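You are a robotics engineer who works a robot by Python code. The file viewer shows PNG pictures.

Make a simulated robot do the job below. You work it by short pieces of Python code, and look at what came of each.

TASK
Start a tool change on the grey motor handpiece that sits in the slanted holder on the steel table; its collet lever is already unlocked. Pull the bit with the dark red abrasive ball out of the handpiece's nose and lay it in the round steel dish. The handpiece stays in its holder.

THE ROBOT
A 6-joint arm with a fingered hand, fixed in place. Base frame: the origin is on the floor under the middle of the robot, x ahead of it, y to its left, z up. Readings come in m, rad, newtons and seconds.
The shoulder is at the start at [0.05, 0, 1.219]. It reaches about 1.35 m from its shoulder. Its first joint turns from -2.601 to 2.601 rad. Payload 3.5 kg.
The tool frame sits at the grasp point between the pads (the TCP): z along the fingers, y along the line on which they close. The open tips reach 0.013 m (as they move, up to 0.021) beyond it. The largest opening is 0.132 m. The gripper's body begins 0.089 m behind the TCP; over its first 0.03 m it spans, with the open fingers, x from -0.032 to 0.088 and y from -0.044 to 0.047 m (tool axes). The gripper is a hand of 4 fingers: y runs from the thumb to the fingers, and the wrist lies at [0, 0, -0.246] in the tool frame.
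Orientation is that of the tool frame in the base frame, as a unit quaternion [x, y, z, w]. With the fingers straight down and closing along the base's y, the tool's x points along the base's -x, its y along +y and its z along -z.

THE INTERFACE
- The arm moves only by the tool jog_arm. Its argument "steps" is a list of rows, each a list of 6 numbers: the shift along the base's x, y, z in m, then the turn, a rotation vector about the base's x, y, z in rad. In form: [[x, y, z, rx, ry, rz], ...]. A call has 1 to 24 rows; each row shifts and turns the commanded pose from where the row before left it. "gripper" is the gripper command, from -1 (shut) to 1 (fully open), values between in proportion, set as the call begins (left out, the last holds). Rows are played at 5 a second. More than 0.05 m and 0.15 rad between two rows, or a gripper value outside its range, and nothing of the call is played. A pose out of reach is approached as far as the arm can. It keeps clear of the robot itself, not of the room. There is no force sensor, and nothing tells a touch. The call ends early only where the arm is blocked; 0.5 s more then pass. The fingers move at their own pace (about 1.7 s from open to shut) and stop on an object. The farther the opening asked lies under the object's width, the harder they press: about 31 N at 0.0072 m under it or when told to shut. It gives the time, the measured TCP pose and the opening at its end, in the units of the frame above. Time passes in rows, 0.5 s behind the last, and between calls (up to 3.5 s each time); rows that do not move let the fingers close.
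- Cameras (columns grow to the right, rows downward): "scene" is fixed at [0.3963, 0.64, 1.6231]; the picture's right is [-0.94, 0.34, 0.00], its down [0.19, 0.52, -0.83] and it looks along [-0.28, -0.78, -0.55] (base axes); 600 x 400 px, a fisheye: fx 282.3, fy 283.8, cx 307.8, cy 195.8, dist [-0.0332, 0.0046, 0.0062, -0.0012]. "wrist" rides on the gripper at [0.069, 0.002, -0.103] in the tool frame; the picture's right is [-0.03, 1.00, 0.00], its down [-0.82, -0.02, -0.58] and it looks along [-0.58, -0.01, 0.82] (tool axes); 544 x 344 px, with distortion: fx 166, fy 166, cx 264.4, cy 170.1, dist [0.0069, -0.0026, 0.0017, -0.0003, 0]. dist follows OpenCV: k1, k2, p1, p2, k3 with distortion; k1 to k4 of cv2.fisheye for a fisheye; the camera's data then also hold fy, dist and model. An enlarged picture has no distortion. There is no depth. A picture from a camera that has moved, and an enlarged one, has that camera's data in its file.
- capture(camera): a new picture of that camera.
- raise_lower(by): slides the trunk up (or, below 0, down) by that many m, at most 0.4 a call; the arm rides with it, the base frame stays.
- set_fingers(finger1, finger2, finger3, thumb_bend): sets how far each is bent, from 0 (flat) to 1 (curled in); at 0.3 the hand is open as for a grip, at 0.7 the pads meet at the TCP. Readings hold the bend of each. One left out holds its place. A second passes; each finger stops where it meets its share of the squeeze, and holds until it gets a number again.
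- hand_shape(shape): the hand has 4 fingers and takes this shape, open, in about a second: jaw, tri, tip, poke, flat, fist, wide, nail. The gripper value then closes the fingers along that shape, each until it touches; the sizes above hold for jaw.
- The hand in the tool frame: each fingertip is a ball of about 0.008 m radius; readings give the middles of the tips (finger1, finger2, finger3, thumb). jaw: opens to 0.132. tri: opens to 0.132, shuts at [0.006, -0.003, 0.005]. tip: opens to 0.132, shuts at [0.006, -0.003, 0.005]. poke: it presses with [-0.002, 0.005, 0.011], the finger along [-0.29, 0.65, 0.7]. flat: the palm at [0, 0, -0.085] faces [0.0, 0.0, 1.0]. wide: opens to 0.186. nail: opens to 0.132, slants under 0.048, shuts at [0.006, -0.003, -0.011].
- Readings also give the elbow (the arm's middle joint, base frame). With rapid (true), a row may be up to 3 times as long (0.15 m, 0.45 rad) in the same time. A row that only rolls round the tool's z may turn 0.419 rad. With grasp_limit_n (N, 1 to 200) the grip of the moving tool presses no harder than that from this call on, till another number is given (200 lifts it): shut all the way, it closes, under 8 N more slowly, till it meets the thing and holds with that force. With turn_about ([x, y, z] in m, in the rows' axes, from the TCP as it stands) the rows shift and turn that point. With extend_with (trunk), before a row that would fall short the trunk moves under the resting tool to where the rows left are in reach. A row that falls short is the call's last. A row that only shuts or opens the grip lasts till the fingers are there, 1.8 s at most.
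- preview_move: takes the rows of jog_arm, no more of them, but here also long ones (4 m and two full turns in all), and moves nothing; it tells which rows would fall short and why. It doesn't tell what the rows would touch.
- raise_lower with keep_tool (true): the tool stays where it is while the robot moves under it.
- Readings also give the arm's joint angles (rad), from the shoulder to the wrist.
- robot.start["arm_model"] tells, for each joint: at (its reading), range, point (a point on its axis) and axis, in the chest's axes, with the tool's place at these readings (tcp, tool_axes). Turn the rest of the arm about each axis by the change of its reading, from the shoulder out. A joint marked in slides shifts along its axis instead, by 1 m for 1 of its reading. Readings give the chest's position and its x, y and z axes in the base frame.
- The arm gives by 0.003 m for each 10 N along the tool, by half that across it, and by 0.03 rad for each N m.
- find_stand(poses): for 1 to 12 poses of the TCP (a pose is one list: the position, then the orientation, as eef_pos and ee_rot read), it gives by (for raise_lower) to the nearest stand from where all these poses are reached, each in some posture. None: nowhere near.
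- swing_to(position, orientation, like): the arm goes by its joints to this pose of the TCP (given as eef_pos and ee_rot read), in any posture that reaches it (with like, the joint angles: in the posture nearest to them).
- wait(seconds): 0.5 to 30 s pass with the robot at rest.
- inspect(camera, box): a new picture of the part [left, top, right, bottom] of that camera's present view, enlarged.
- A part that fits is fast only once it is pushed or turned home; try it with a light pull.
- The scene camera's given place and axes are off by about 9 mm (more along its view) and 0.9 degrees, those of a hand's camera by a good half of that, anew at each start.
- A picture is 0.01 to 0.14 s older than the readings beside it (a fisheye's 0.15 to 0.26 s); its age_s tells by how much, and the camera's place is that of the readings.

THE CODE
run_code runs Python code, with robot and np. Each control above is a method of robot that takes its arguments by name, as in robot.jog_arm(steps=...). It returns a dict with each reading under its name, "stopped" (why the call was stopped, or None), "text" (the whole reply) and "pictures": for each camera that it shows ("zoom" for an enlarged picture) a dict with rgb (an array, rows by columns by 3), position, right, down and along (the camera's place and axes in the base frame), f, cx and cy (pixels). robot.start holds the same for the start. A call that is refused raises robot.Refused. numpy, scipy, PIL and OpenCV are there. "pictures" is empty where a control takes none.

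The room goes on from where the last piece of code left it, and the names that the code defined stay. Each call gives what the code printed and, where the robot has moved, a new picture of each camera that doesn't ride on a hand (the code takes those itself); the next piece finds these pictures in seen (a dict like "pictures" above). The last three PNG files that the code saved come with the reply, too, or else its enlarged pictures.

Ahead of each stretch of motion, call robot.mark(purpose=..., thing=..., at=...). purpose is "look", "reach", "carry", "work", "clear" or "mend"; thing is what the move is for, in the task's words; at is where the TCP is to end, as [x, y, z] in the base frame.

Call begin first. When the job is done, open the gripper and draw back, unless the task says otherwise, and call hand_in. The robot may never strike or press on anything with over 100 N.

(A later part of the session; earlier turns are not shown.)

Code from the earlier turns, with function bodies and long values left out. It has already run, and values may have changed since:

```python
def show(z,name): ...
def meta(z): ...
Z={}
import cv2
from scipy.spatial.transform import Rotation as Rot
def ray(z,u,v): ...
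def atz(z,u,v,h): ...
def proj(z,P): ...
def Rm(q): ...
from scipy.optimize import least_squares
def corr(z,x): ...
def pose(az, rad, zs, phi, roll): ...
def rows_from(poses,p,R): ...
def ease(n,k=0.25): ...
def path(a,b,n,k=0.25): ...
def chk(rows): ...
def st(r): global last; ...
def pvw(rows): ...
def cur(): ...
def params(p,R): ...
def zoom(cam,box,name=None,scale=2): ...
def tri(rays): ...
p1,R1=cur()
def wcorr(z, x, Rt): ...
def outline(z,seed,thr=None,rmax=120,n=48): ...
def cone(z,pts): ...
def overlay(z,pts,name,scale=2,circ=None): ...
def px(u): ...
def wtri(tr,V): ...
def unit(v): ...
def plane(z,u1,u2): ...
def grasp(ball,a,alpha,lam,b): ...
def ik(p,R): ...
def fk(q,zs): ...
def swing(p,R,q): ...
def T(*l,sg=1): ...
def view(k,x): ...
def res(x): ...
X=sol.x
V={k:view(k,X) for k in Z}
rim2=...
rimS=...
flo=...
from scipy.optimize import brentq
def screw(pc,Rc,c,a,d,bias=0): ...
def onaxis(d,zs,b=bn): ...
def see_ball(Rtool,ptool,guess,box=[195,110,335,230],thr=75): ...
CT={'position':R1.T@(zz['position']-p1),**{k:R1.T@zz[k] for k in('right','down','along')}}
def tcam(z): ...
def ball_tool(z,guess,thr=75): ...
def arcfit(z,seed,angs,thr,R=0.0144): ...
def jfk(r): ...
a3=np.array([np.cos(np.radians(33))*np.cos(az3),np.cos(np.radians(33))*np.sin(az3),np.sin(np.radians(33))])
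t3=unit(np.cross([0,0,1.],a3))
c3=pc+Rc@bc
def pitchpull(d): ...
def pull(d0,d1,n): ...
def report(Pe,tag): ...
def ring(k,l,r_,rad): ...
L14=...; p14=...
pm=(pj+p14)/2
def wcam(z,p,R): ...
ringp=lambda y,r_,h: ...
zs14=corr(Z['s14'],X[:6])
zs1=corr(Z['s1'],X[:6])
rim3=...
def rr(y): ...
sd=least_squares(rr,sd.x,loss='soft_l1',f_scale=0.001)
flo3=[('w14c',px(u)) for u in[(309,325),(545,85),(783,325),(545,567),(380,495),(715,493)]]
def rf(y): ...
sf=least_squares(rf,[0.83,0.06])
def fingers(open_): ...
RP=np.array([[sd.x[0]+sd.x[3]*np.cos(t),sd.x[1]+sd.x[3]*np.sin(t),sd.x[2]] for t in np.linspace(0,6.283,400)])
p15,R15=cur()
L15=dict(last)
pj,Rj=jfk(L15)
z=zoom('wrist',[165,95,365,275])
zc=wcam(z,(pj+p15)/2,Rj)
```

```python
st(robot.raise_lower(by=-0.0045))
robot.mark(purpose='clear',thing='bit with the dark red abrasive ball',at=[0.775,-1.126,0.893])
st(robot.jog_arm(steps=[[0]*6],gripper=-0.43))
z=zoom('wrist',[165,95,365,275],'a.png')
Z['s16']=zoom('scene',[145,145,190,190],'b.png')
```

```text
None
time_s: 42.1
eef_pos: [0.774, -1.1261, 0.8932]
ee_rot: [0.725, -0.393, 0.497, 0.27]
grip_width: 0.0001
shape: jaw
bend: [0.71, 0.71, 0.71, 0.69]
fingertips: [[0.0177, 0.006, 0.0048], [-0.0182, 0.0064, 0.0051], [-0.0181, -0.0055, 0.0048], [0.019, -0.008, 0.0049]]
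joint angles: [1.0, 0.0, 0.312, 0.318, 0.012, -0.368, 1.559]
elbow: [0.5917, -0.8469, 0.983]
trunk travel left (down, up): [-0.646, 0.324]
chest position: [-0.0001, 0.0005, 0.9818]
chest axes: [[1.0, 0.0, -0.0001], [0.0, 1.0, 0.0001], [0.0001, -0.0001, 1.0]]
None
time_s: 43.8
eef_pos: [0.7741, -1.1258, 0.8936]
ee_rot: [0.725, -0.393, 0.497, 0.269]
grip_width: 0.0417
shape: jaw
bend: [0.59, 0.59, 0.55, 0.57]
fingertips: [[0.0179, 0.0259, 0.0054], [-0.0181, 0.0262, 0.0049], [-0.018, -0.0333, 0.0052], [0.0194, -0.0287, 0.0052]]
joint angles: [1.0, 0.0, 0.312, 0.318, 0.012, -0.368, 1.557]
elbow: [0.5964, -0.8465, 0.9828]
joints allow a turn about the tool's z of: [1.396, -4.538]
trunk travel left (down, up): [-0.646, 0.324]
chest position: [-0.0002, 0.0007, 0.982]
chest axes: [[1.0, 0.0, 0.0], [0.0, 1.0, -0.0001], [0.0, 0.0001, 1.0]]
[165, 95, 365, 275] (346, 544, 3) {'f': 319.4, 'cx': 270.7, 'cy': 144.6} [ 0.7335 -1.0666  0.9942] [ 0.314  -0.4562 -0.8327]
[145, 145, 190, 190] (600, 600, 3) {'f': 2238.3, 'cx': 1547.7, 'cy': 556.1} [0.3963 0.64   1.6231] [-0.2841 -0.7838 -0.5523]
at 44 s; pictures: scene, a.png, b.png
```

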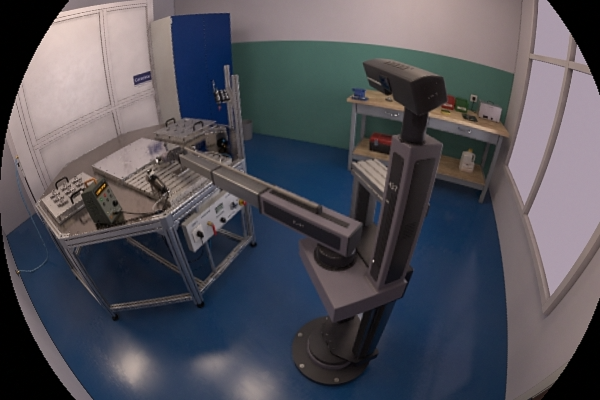

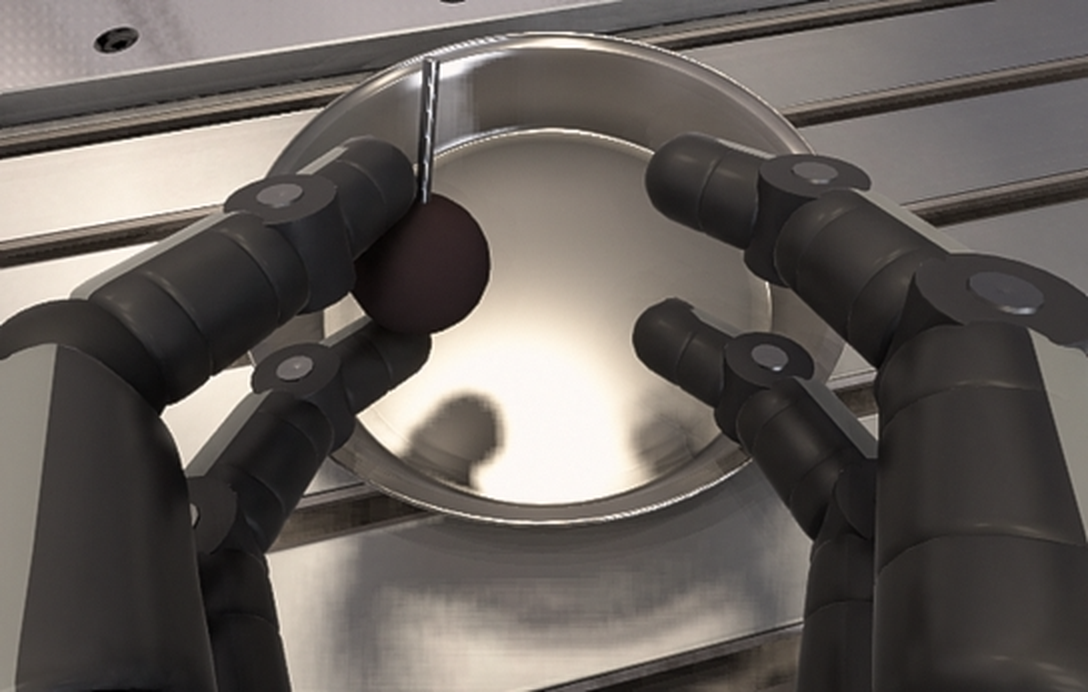

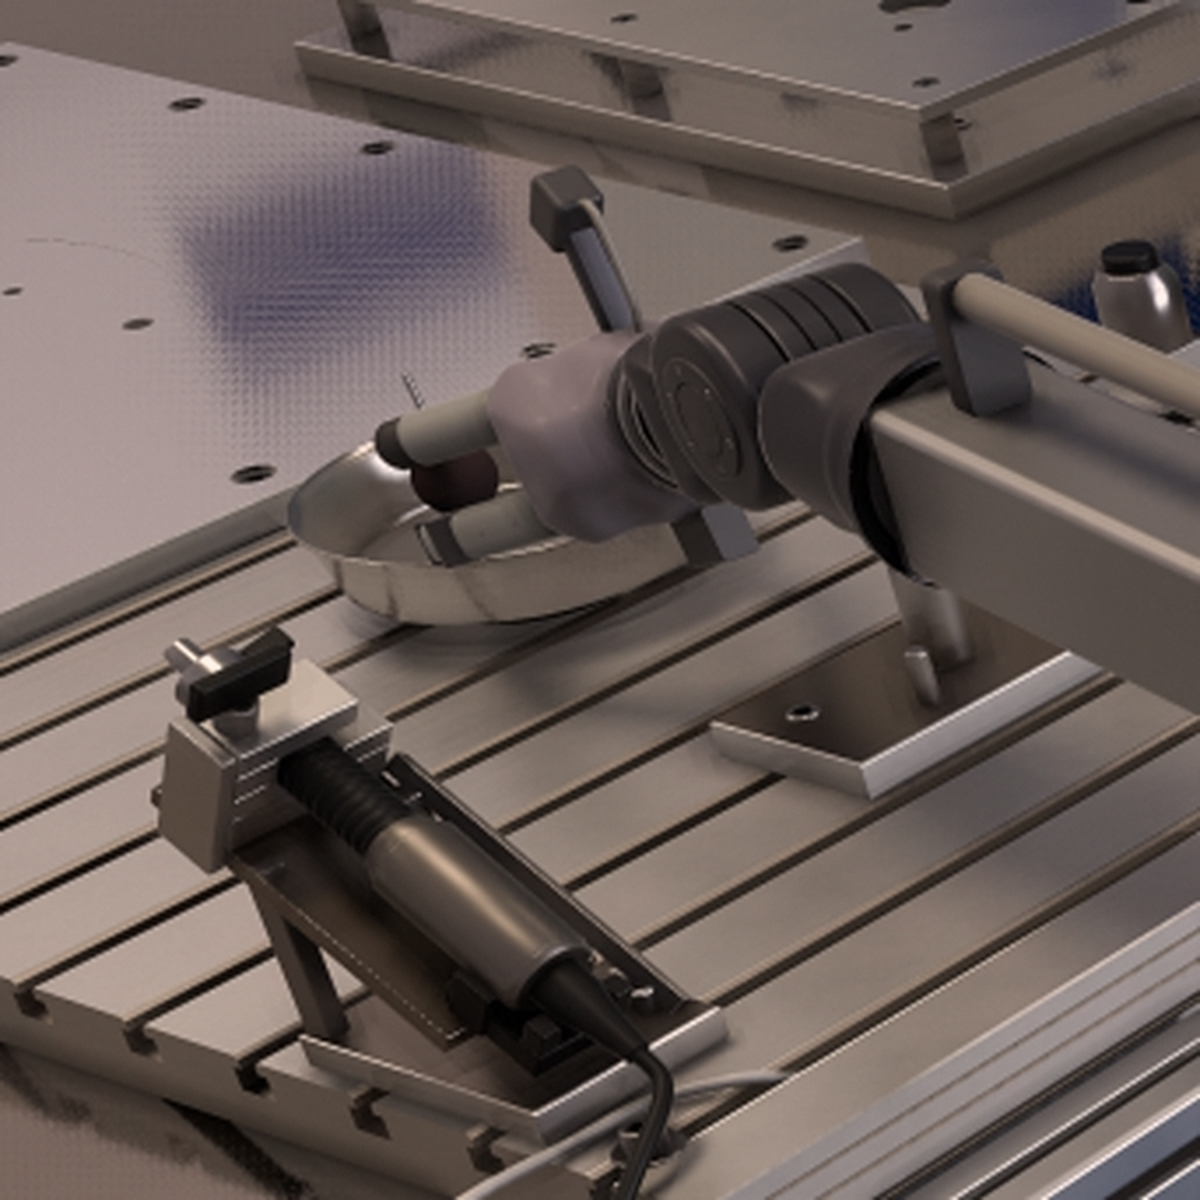

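```python
robot.mark(purpose='mend',thing='bit with the dark red abrasive ball',at=[0.774,-1.126,0.893])
st(robot.set_fingers(thumb_bend=0.72))
z=zoom('wrist',[165,95,365,275],'a.png')
Z['s17']=zoom('scene',[145,145,190,190],'b.png')
```

```text
None
time_s: 44.7
eef_pos: [0.774, -1.1259, 0.8936]
ee_rot: [0.725, -0.393, 0.497, 0.269]
grip_width: 0.038
shape: fingers
bend: [0.59, 0.59, 0.57, 0.61]
fingertips: [[0.0179, 0.0259, 0.0054], [-0.0181, 0.0262, 0.0049], [-0.0181, -0.029, 0.0057], [0.0193, -0.0273, 0.0073]]
joint angles: [1.0, 0.0, 0.312, 0.318, 0.012, -0.368, 1.559]
elbow: [0.5964, -0.8465, 0.9828]
trunk travel left (down, up): [-0.646, 0.324]
chest position: [-0.0002, 0.0007, 0.9819]
chest axes: [[1.0, 0.0, 0.0], [0.0, 1.0, -0.0001], [0.0, 0.0001, 1.0]]
[165, 95, 365, 275] (346, 544, 3) {'f': 319.4, 'cx': 270.7, 'cy': 144.6} [ 0.7335 -1.0668  0.9942] [ 0.3139 -0.4561 -0.8328]
[145, 145, 190, 190] (600, 600, 3) {'f': 2238.3, 'cx': 1547.7, 'cy': 556.1} [0.3963 0.64   1.6231] [-0.2841 -0.7838 -0.5523]
at 45 s; pictures: scene, a.png, b.png
```

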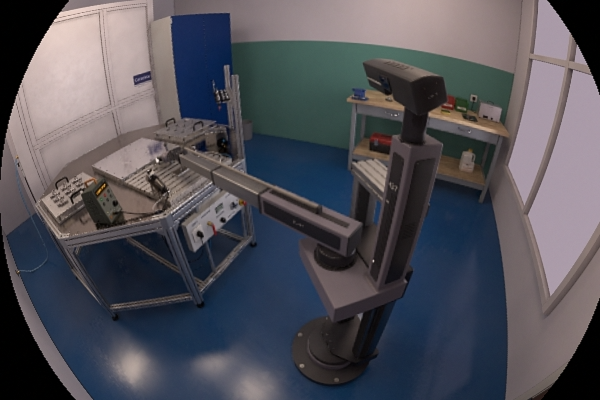

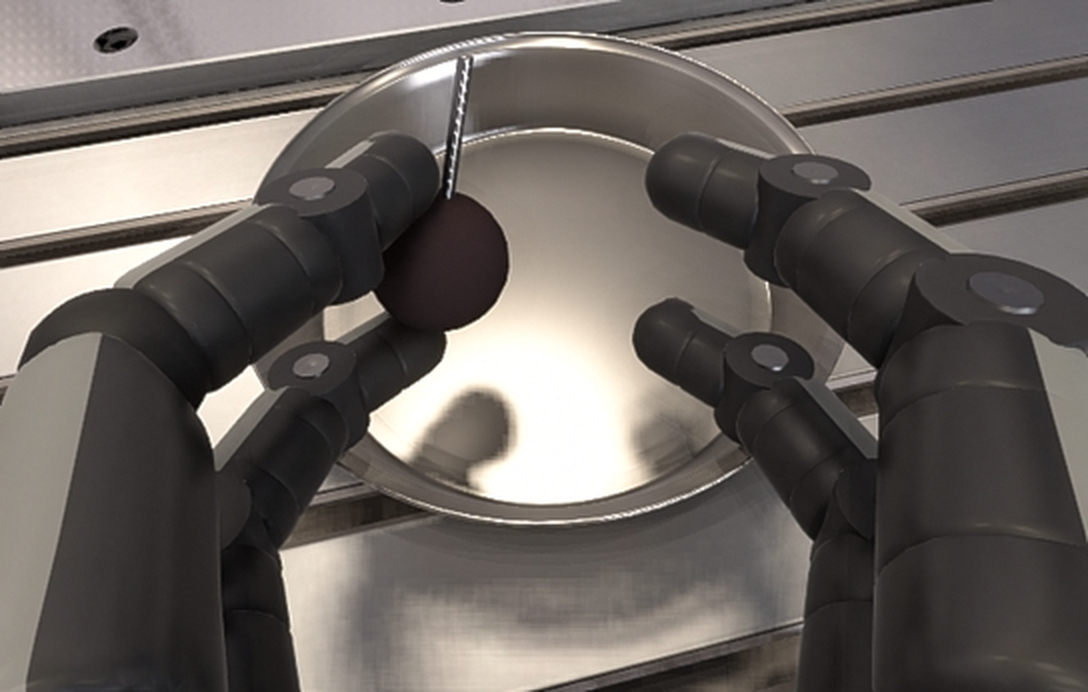

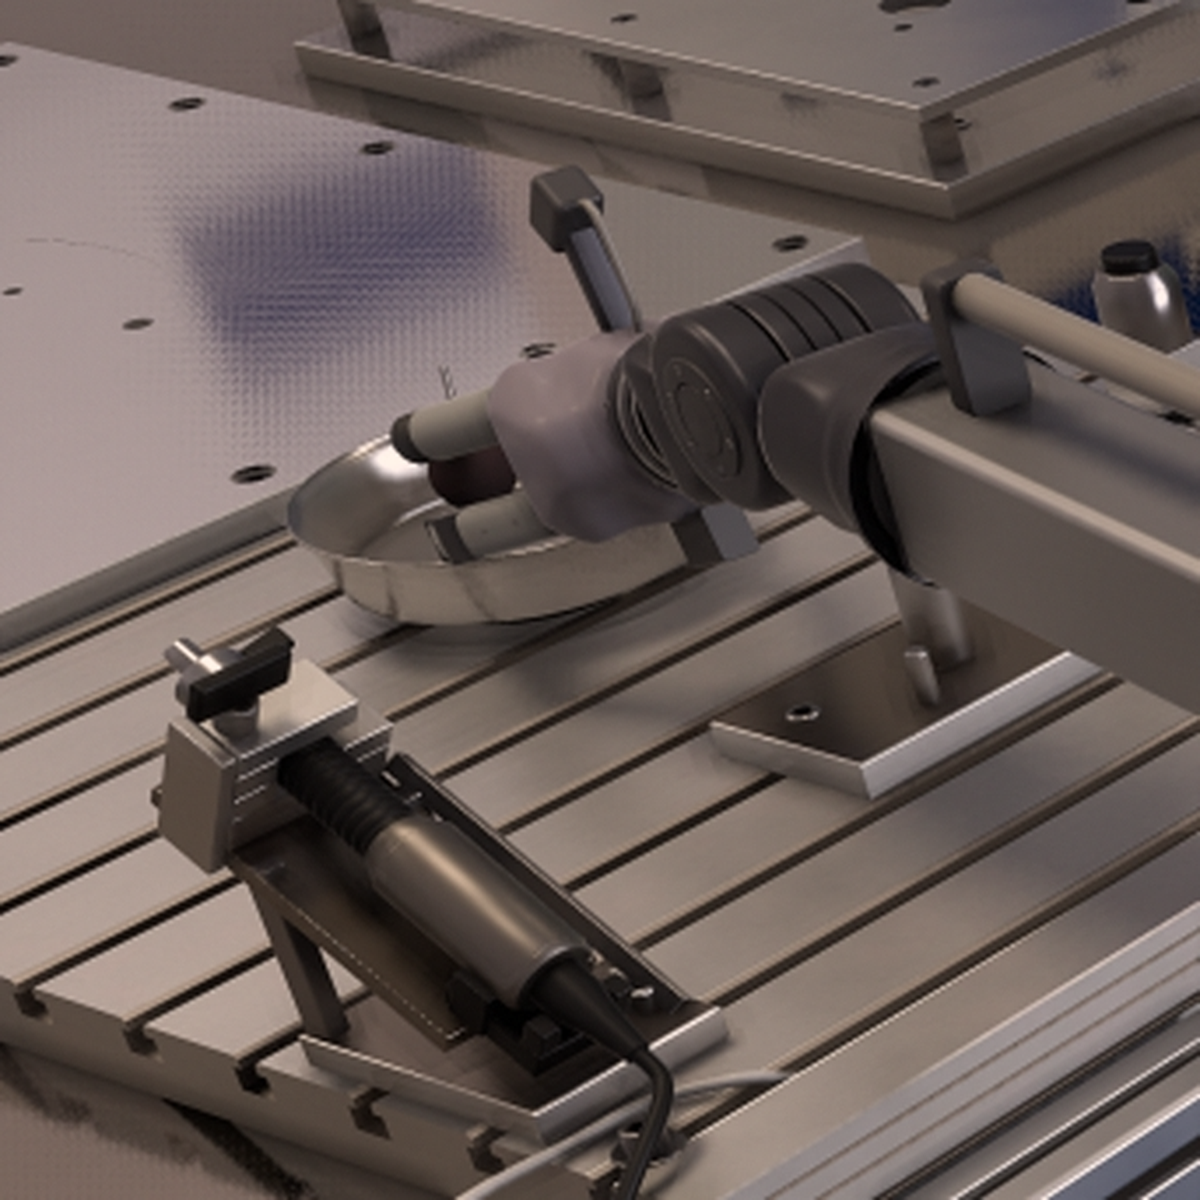

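```python
r=robot.jog_arm(steps=[[0]*6],grasp_limit_n=200);print(r['fingertips'],r['bend'],r['time_s'])
st(robot.set_fingers(thumb_bend=0.74,finger3=0.53))
z=zoom('wrist',[165,95,365,275],'a.png')
Z['s18']=zoom('scene',[145,145,190,190],'b.png')
```

```text
[[0.0179, 0.0259, 0.0054], [-0.0181, 0.0262, 0.0049], [-0.0181, -0.029, 0.0057], [0.0193, -0.0273, 0.0073]] [0.59, 0.59, 0.57, 0.61] 45.0
None
time_s: 46.3
eef_pos: [0.774, -1.1257, 0.8936]
ee_rot: [0.725, -0.394, 0.497, 0.27]
grip_width: 0.0132
shape: fingers
bend: [0.59, 0.59, 0.55, 0.73]
fingertips: [[0.0179, 0.0259, 0.0054], [-0.0179, 0.0271, 0.0049], [-0.018, -0.0333, 0.0063], [0.0177, -0.0025, 0.0018]]
joint angles: [1.0, 0.0, 0.312, 0.318, 0.012, -0.368, 1.557]
elbow: [0.5964, -0.8465, 0.9828]
trunk travel left (down, up): [-0.646, 0.324]
chest position: [-0.0003, 0.0007, 0.9819]
chest axes: [[1.0, 0.0, 0.0001], [0.0, 1.0, -0.0001], [-0.0001, 0.0001, 1.0]]
[165, 95, 365, 275] (346, 544, 3) {'f': 319.4, 'cx': 270.7, 'cy': 144.6} [ 0.7335 -1.0666  0.9942] [ 0.314  -0.4559 -0.8329]
[145, 145, 190, 190] (600, 600, 3) {'f': 2238.3, 'cx': 1547.7, 'cy': 556.1} [0.3963 0.64   1.6231] [-0.2841 -0.7838 -0.5523]
at 46 s; pictures: scene, a.png, b.png
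```

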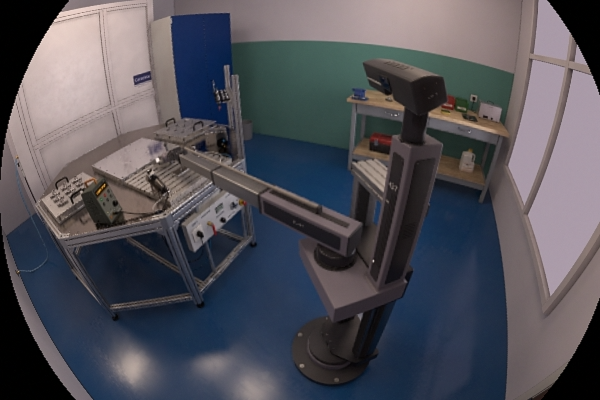

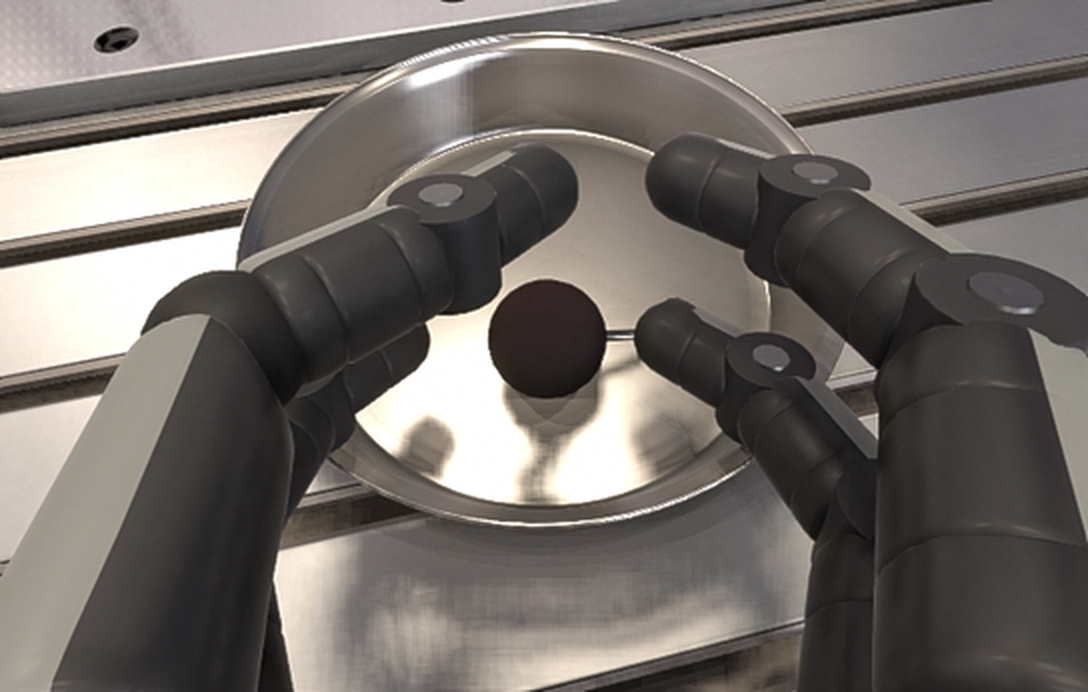

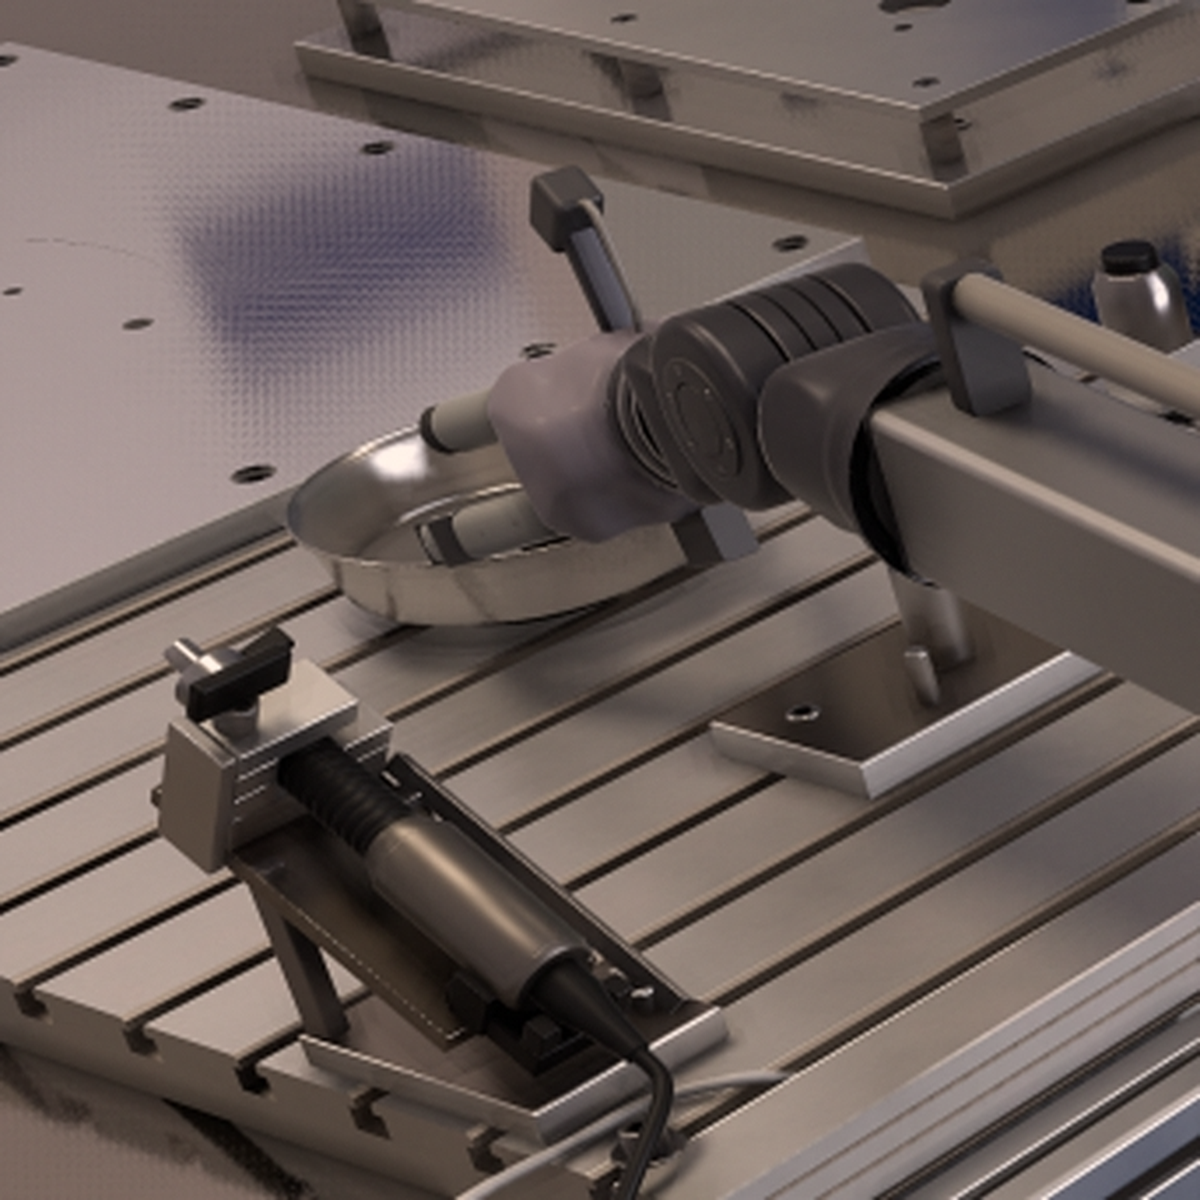

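```python
nose=c3-0.0265*a3
def pushpose(d,zs=None):
    tip=nose+a3*(0.0078+d);n=np.cross(a3,t3);R=np.c_[a3,-t3,-n];p=tip-R@np.array([-0.018,0,0.0045])
    if zs is None: return p,R
    W=p-0.2464*R[:,2];th=brentq(lambda th:(tip+Rot.from_rotvec(t3*th).apply(W-tip))[2]-zs,-0.5,0.3);Q=Rot.from_rotvec(t3*th).as_matrix()
    return tip+Q@(p-tip),Q@R
zs_p=ik(*pushpose(-0.003))[2];print(zs_p,np.linalg.det(pushpose(0)[1]),ik(*pushpose(-0.003)))
p,R=cur();za=(ik(p,R)[2]+ik(*jfk(last))[2])/2
robot.mark(purpose='clear',thing='round steel dish',at=[float(p[0]),float(p[1]),float(p[2]+zs_p-za)])
st(robot.raise_lower(by=float(zs_p-za)))
z=zoom('wrist',[215,180,320,275],'a.png')
Z['s19']=zoom('scene',[135,155,165,185]);Z['s19b']=zoom('scene',[138,150,183,195],'b.png')
A=cv2.cvtColor(Z['s6']['rgb'],cv2.COLOR_RGB2GRAY).astype(np.float32);B=cv2.cvtColor(Z['s19']['rgb'],cv2.COLOR_RGB2GRAY).astype(np.float32)
def shift(A,B):
    T_=A[425:470,400:455]*0+A[425:470,400:455];T_=cv2.Sobel(A,cv2.CV_32F,1,1,ksize=5)[448:484,448:484];S_=cv2.Sobel(B,cv2.CV_32F,1,1,ksize=5)[428:494,428:494]
    m=cv2.matchTemplate(cv2.resize(S_,None,fx=4,fy=4),cv2.resize(T_,None,fx=4,fy=4),cv2.TM_CCOEFF_NORMED);_,v,_,l=cv2.minMaxLoc(m);return np.array(l)/4-20,v
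zc=corr(Z['s19'],X[:6]);Pt=nose-0.15*a3;J=(proj(zc,Pt+0.001*a3)-proj(zc,Pt));sh=shift(A,B);print(sh,J,sh[0]@J/(J@J),'mm')
```

```text
1.1815955781775207 1.0 ([np.float64(0.8225661596153298), 0, np.float64(0.24833504742984558), np.float64(0.29783504742984557), np.float64(0.020730394733953283), np.float64(-0.9951686951852858), np.float64(1.53252355390178)], np.float64(1.0266700948596912), np.float64(1.1815955781775207))
None
time_s: 49.1
eef_pos: [0.7745, -1.1253, 1.093]
ee_rot: [0.724, -0.394, 0.497, 0.271]
grip_width: 0.0132
shape: fingers
bend: [0.59, 0.59, 0.56, 0.73]
fingertips: [[0.0179, 0.0259, 0.0054], [-0.0179, 0.0271, 0.0049], [-0.0174, -0.0303, 0.0071], [0.0175, -0.0005, 0.0019]]
joint angles: [1.0, 0.0, 0.312, 0.318, 0.014, -0.367, 1.557]
elbow: [0.5942, -0.8487, 1.1807]
trunk travel left (down, up): [-0.846, 0.124]
chest position: [-0.0, -0.0005, 1.179]
chest axes: [[1.0, 0.0, 0.0], [0.0, 1.0, 0.0], [0.0, 0.0, 1.0]]
[215, 180, 320, 275] (346, 544, 3) {'f': 607.0, 'cx': 260.5, 'cy': -36.1} [ 0.7328 -1.0679  1.1946] [ 0.3143 -0.4575 -0.8318]
[135, 155, 165, 185] (600, 600, 3) {'f': 2238.3, 'cx': 1731.4, 'cy': 536.1} [0.3963 0.64   1.6231] [-0.2841 -0.7838 -0.5523]
[138, 150, 183, 195] (600, 600, 3) {'f': 2238.3, 'cx': 1621.9, 'cy': 514.6} [0.3963 0.64   1.6231] [-0.2841 -0.7838 -0.5523]
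(array([-8.75, -5.25]), 0.969947874546051) [-1.2015 -1.0376] 6.332946986804825 mm
at 49 s; pictures: scene, a.png, b.png
```

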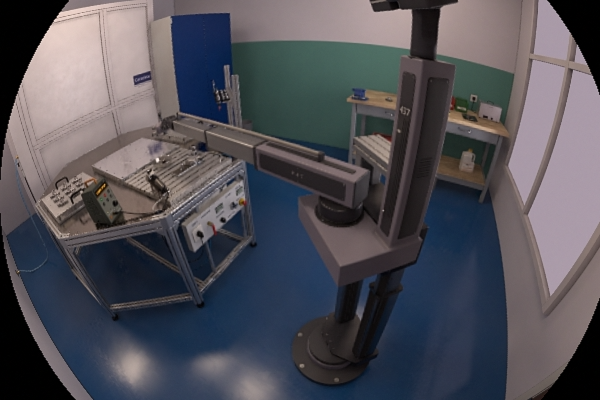

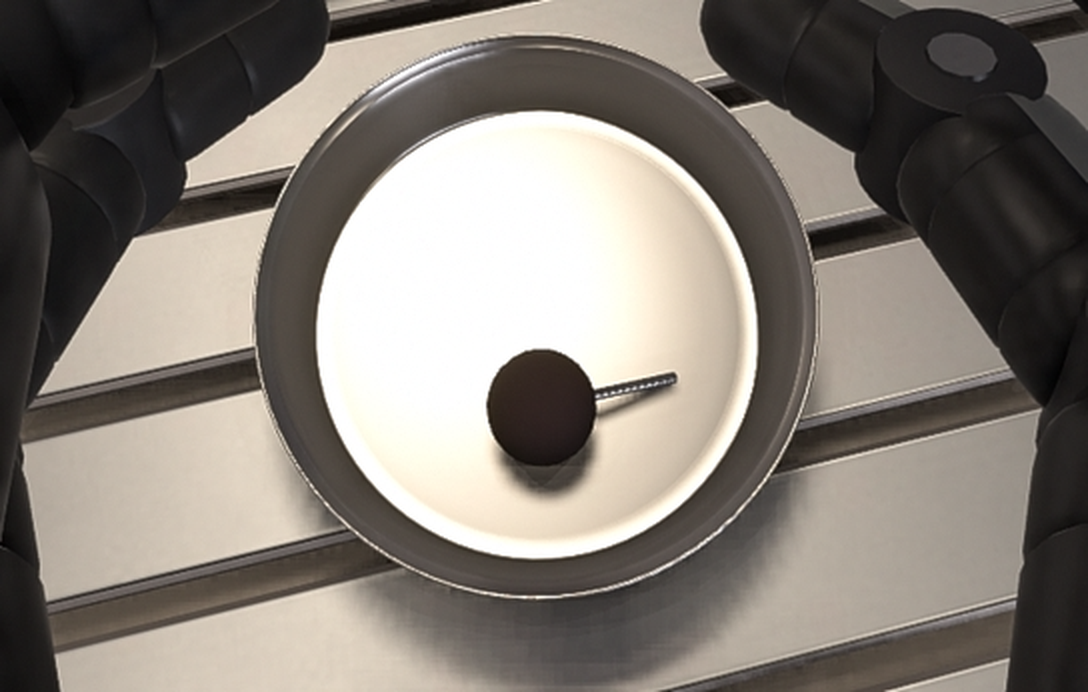

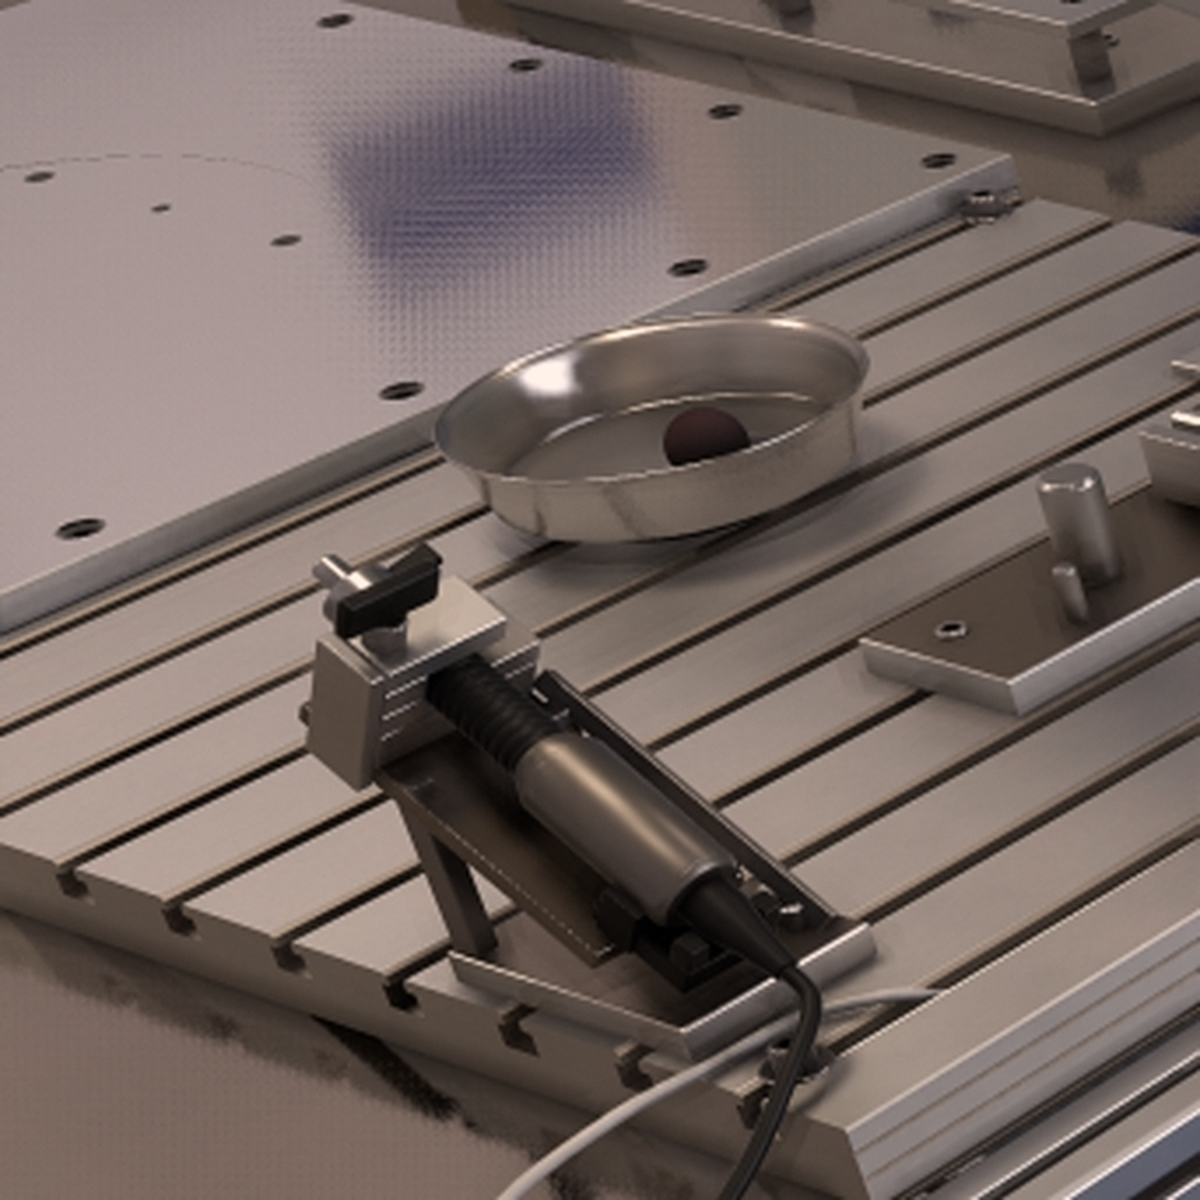

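```python
p,R=cur();pj,Rj=jfk(last);q0=np.array(ik(pj,Rj)[0]);zs_now=np.mean([ik(p,R)[2],1.1816]);print(zs_now)
Ppre=pushpose(0.010,zs_now);q1=np.array(ik(*Ppre)[0]);print(q1)
P=[]
for t,t2 in zip(ease(12,0.3),np.r_[ease(9,0.3),1,1,1]):
    q=q0+(q1-q0)*t;q[0]=q0[0]+(q1[0]-q0[0])*t2;P.append(fk(q,zs_now))
lever=nose-0.016*a3-0.025*t3+0.011*np.cross(a3,t3)
for p_,R_ in P: print(np.round(R_.T@(nose-p_),4),np.round(R_.T@(lever-p_),4))
rows=rows_from(P,*fk(q0,zs_now));print(chk(rows),pvw(rows))
robot.mark(purpose='mend',thing='grey motor handpiece',at=[float(v) for v in pushpose(-0.007,zs_now)[0]])
st(robot.jog_arm(steps=rows,gripper=-1))
p20,R20=cur();pj,Rj=jfk(last);print(p20-Ppre[0],pj-Ppre[0],'nose in tool',Rj.T@(nose-(pj+p20)/2))
z=zoom('wrist',[215,135,315,255]);Z['w20']=z
nt=Rj.T@(nose-(pj+p20)/2);att=Rj.T@a3
overlay(tcam(z),[np.array(t) for t in last['fingertips']]+[nt,nt-0.0115*att],'a.png',circ=[(nt-0.0165*att,0.0116)])
Z['s20']=zoom('scene',[135,155,165,185],'b.png')
```

```text
1.1815302221706596
[ 0.8226  0.      0.2477  0.2972  0.0234 -0.9392  1.531 ]
[-0.2006 -0.1995 -0.1472] [-0.2053 -0.1711 -0.1605]
[-0.1948 -0.182  -0.135 ] [-0.2    -0.1539 -0.1486]
[-0.1842 -0.1527 -0.1158] [-0.1904 -0.125  -0.1298]
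[-0.1683 -0.1209 -0.0921] [-0.1759 -0.0936 -0.1064]
[-0.1503 -0.0888 -0.0703] [-0.1593 -0.0621 -0.0847]
[-0.1309 -0.0565 -0.051 ] [-0.1413 -0.0303 -0.0655]
[-0.1103 -0.0264 -0.0345] [-0.1222 -0.0008 -0.0487]
[-0.0886 -0.008  -0.0204] [-0.1018  0.0173 -0.0342]
[-0.0663 -0.0013 -0.0087] [-0.0805  0.0238 -0.0217]
[-0.0495 -0.0006 -0.0015] [-0.0644  0.0244 -0.0139]
[-0.0392 -0.0002  0.0023] [-0.0545  0.0249 -0.0097]
[-0.0358  0.      0.0035] [-0.0511  0.025  -0.0084]
(np.float64(0.04356349082556497), np.float64(0.07450166243401328)) every row is in reach
None
time_s: 51.4
eef_pos: [0.8762, -0.8883, 1.0011]
ee_rot: [0.854, -0.364, 0.341, 0.146]
grip_width: 0.0
shape: jaw
bend: [0.7, 0.71, 0.7, 0.7]
fingertips: [[0.0173, 0.0066, 0.0058], [-0.0185, 0.007, 0.0056], [-0.0176, -0.0069, 0.0066], [0.0184, -0.0067, 0.0058]]
joint angles: [0.824, 0.0, 0.279, 0.284, 0.016, -0.812, 1.548]
elbow: [0.6926, -0.694, 1.1799]
out of reach, approached as far as the arm can: row 9 (row 9: the arm can't take that pose from this posture; short by 0.019 m and 0.035 rad)
joints allow a turn about the tool's z of: [1.396, -4.538]
trunk travel left (down, up): [-0.846, 0.124]
chest position: [0.0001, -0.0005, 1.1791]
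chest axes: [[1.0, 0.0001, 0.0], [-0.0001, 1.0, 0.0], [0.0, 0.0, 1.0]]
[ 0.0262 -0.0333  0.0184] [ 0.0261 -0.0332  0.0173] nose in tool [-0.0788 -0.0036 -0.0171]
[215, 135, 315, 255] (346, 544, 3) {'f': 479.3, 'cx': 270.1, 'cy': 101.3} [ 0.8597 -0.8749  1.1246] [ 0.1095 -0.0938 -0.9896]
[135, 155, 165, 185] (600, 600, 3) {'f': 2238.3, 'cx': 1731.4, 'cy': 536.1} [0.3963 0.64   1.6231] [-0.2841 -0.7838 -0.5523]
at 51 s; pictures: scene, a.png, b.png
```

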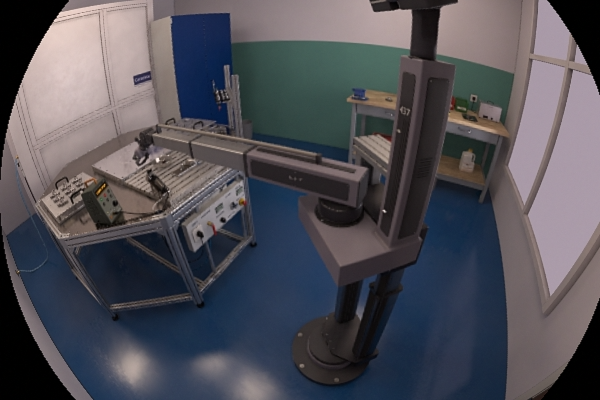

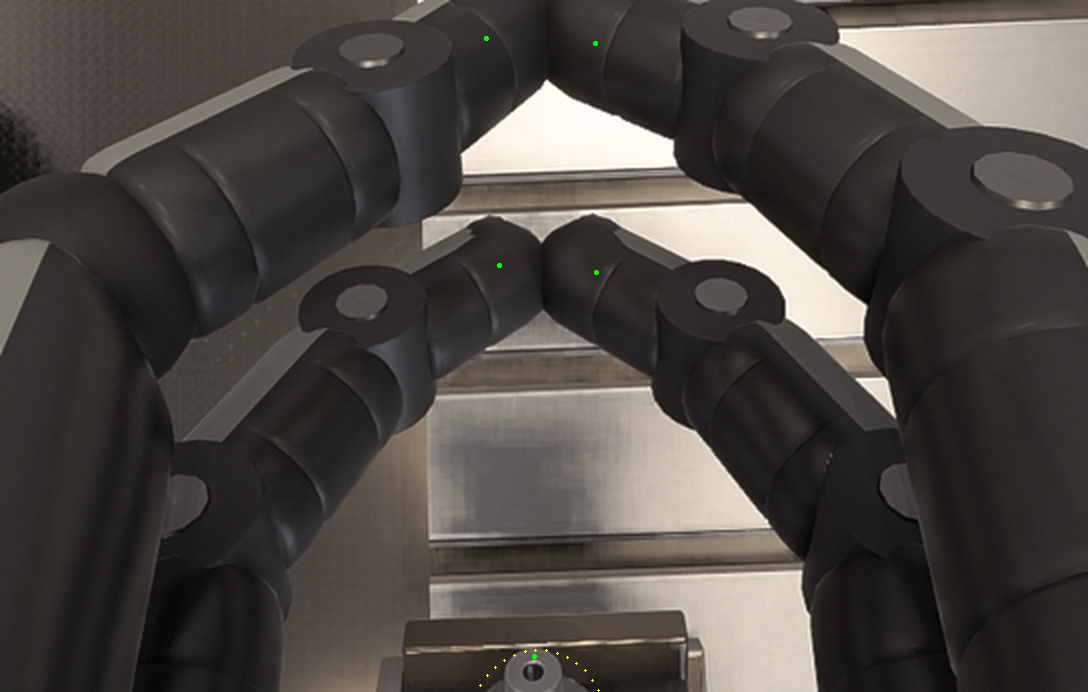

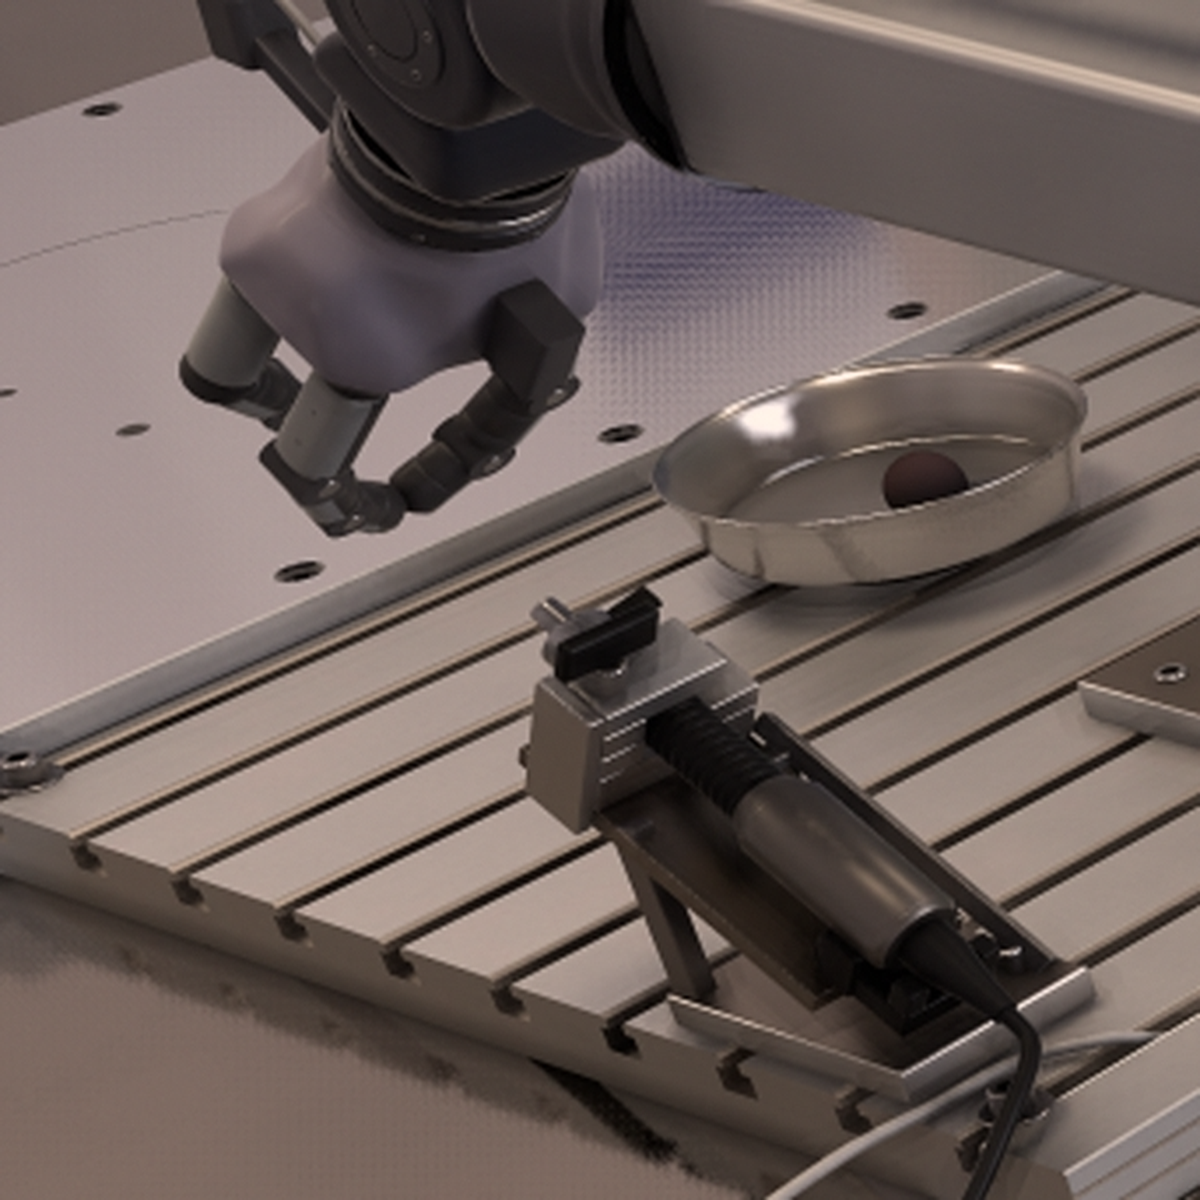

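```python
pm=(pj+p20)/2;zc=wcam(Z['w20'],pm,Rj);o,d=ray(zc,*px((533,672)));Pn=o+d*((nose-o)@d);print(Pn-nose)
nose=nose+0.5*(Pn-nose)
zs_now=(ik(p20,R20)[2]+1.1805)/2;print(zs_now)
q0=np.array(ik(pj,Rj)[0]);ps,Rs=fk(q0,zs_now);print(ps-pm)
q1=np.array(ik(*pushpose(0.005,zs_now))[0])
P=[fk(q0+(q1-q0)*t,zs_now) for t in(0.18,0.5,0.8,1.0)]+[pushpose(d_,zs_now) for d_ in(0.001,-0.002,-0.005,-0.0075,-0.0095)]
rows=rows_from(P,(ps+pm)/2,Rs);print(chk(rows),pvw(rows))
st(robot.jog_arm(steps=rows))
p21,R21=cur();pj,Rj=jfk(last);print('lag',(p21-P[-1][0])@a3,(pj-P[-1][0])@a3,np.round(ik(*P[-1])[0],3))
z=zoom('wrist',[215,135,315,255],'a.png')
Z['s21']=zoom('scene',[135,155,165,185],'b.png')
B=cv2.cvtColor(Z['s21']['rgb'],cv2.COLOR_RGB2GRAY).astype(np.float32);sh=shift(A,B);print(sh,sh[0]@J/(J@J),'mm off seat')
```

```text
[-0.0014  0.0017  0.0007]
1.1800760501456362
[-0.      0.      0.0007]
(np.float64(0.01655322873919894), np.float64(0.04317531881692885)) would fall short: row 4 (row 4: the arm can't take that pose from this posture; short by 0.01 m and 0.035 rad; no clear posture reaches the last pose 
None
time_s: 53.8
eef_pos: [0.8427, -0.8511, 0.9759]
ee_rot: [0.885, -0.366, 0.265, 0.111]
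grip_width: 0.0
shape: jaw
bend: [0.71, 0.73, 0.73, 0.7]
fingertips: [[0.0179, 0.0048, 0.0056], [-0.0183, 0.0007, 0.0042], [-0.0178, -0.0023, 0.0032], [0.0184, -0.0025, 0.0047]]
joint angles: [0.824, 0.0, 0.271, 0.276, 0.023, -0.988, 1.522]
elbow: [0.6777, -0.6794, 1.1818]
joints allow a turn about the tool's z of: [1.396, -4.538]
trunk travel left (down, up): [-0.846, 0.124]
chest position: [-0.0001, -0.0004, 1.1794]
chest axes: [[1.0, 0.0, 0.0001], [0.0, 1.0, -0.0001], [-0.0001, 0.0001, 1.0]]
lag 0.00954007040969325 0.008258487768607329 [ 0.823  0.     0.247  0.296  0.02  -1.009  1.533]
[215, 135, 315, 255] (346, 544, 3) {'f': 479.3, 'cx': 270.1, 'cy': 101.3} [ 0.8424 -0.8519  1.0986] [-0.0158  0.0307 -0.9994]
[135, 155, 165, 185] (600, 600, 3) {'f': 2238.3, 'cx': 1731.4, 'cy': 536.1} [0.3963 0.64   1.6231] [-0.2841 -0.7838 -0.5523]
(array([-8.25, -5.  ]), 0.9709672331809998) 5.99164942488738 mm off seat
at 54 s; pictures: scene, a.png, b.png
```

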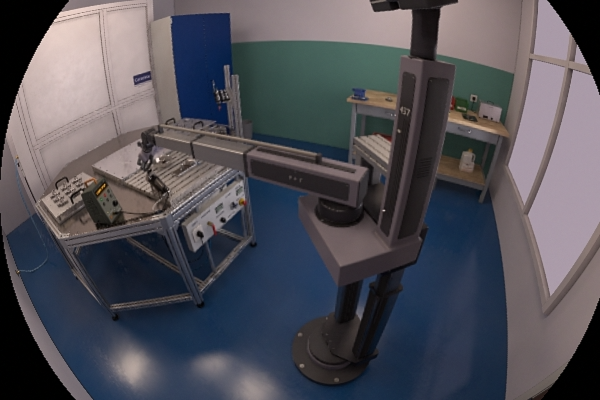

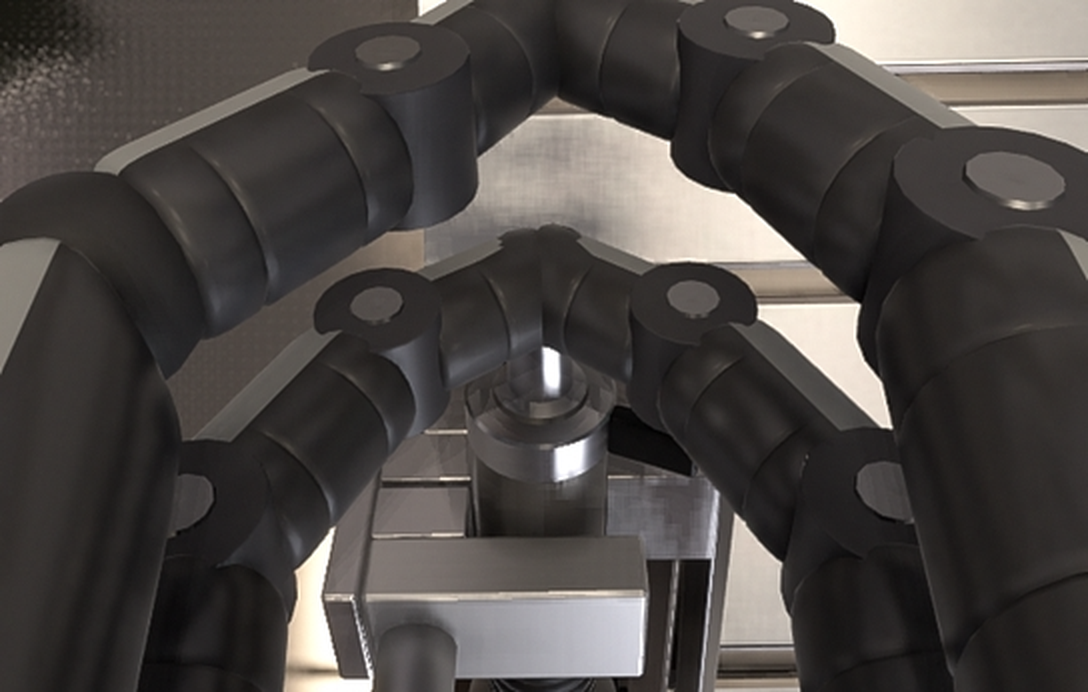

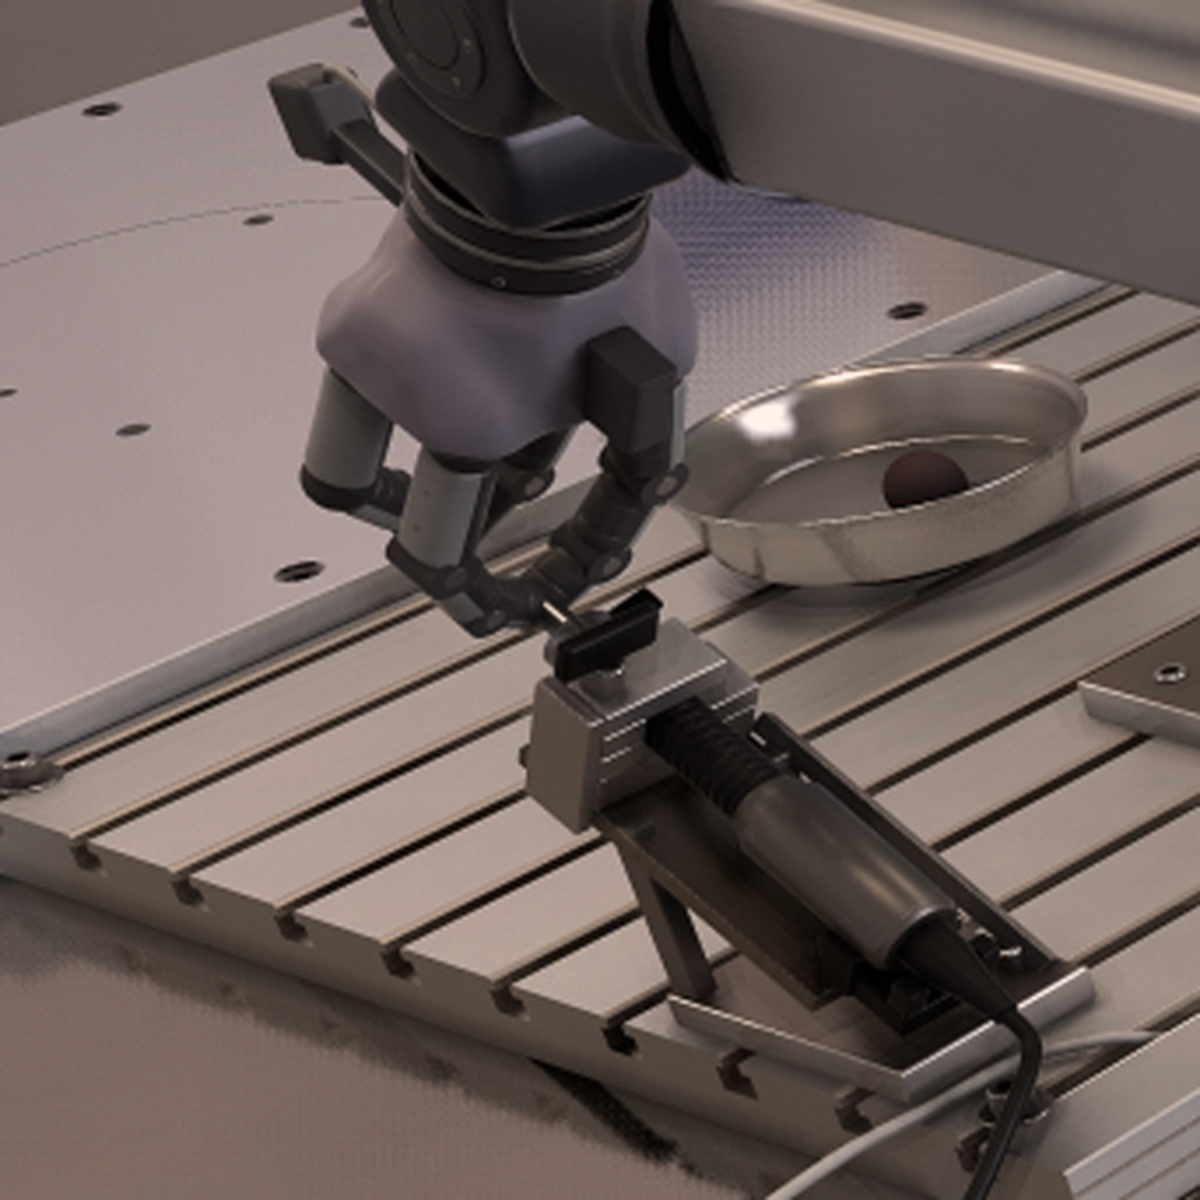

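```python
st(robot.raise_lower(by=0.003))
Z['s22']=zoom('scene',[135,155,165,185],'b.png')
B=cv2.cvtColor(Z['s22']['rgb'],cv2.COLOR_RGB2GRAY).astype(np.float32);sh=shift(A,B);print(sh,sh[0]@J/(J@J),'mm off seat')
z=zoom('wrist',[215,135,315,255],'a.png')
```

```text
None
time_s: 54.9
eef_pos: [0.8418, -0.8495, 0.978]
ee_rot: [0.886, -0.365, 0.264, 0.111]
grip_width: 0.0
shape: jaw
bend: [0.71, 0.73, 0.73, 0.7]
fingertips: [[0.0185, 0.0064, 0.0057], [-0.0179, 0.0012, 0.0048], [-0.0178, -0.0023, 0.0032], [0.0182, -0.0033, 0.0043]]
joint angles: [0.824, 0.0, 0.271, 0.276, 0.023, -0.99, 1.522]
elbow: [0.6761, -0.6781, 1.1836]
trunk travel left (down, up): [-0.849, 0.121]
chest position: [0.0002, 0.0002, 1.1831]
chest axes: [[1.0, 0.0, -0.0001], [0.0, 1.0, 0.0001], [0.0001, -0.0001, 1.0]]
[135, 155, 165, 185] (600, 600, 3) {'f': 2238.3, 'cx': 1731.4, 'cy': 536.1} [0.3963 0.64   1.6231] [-0.2841 -0.7838 -0.5523]
(array([-7.75, -4.75]), 0.9565593600273132) 5.650351862969934 mm off seat
[215, 135, 315, 255] (346, 544, 3) {'f': 479.3, 'cx': 270.1, 'cy': 101.3} [ 0.8414 -0.851   1.1023] [-0.0155  0.0309 -0.9994]
at 55 s; pictures: scene, b.png, a.png
```

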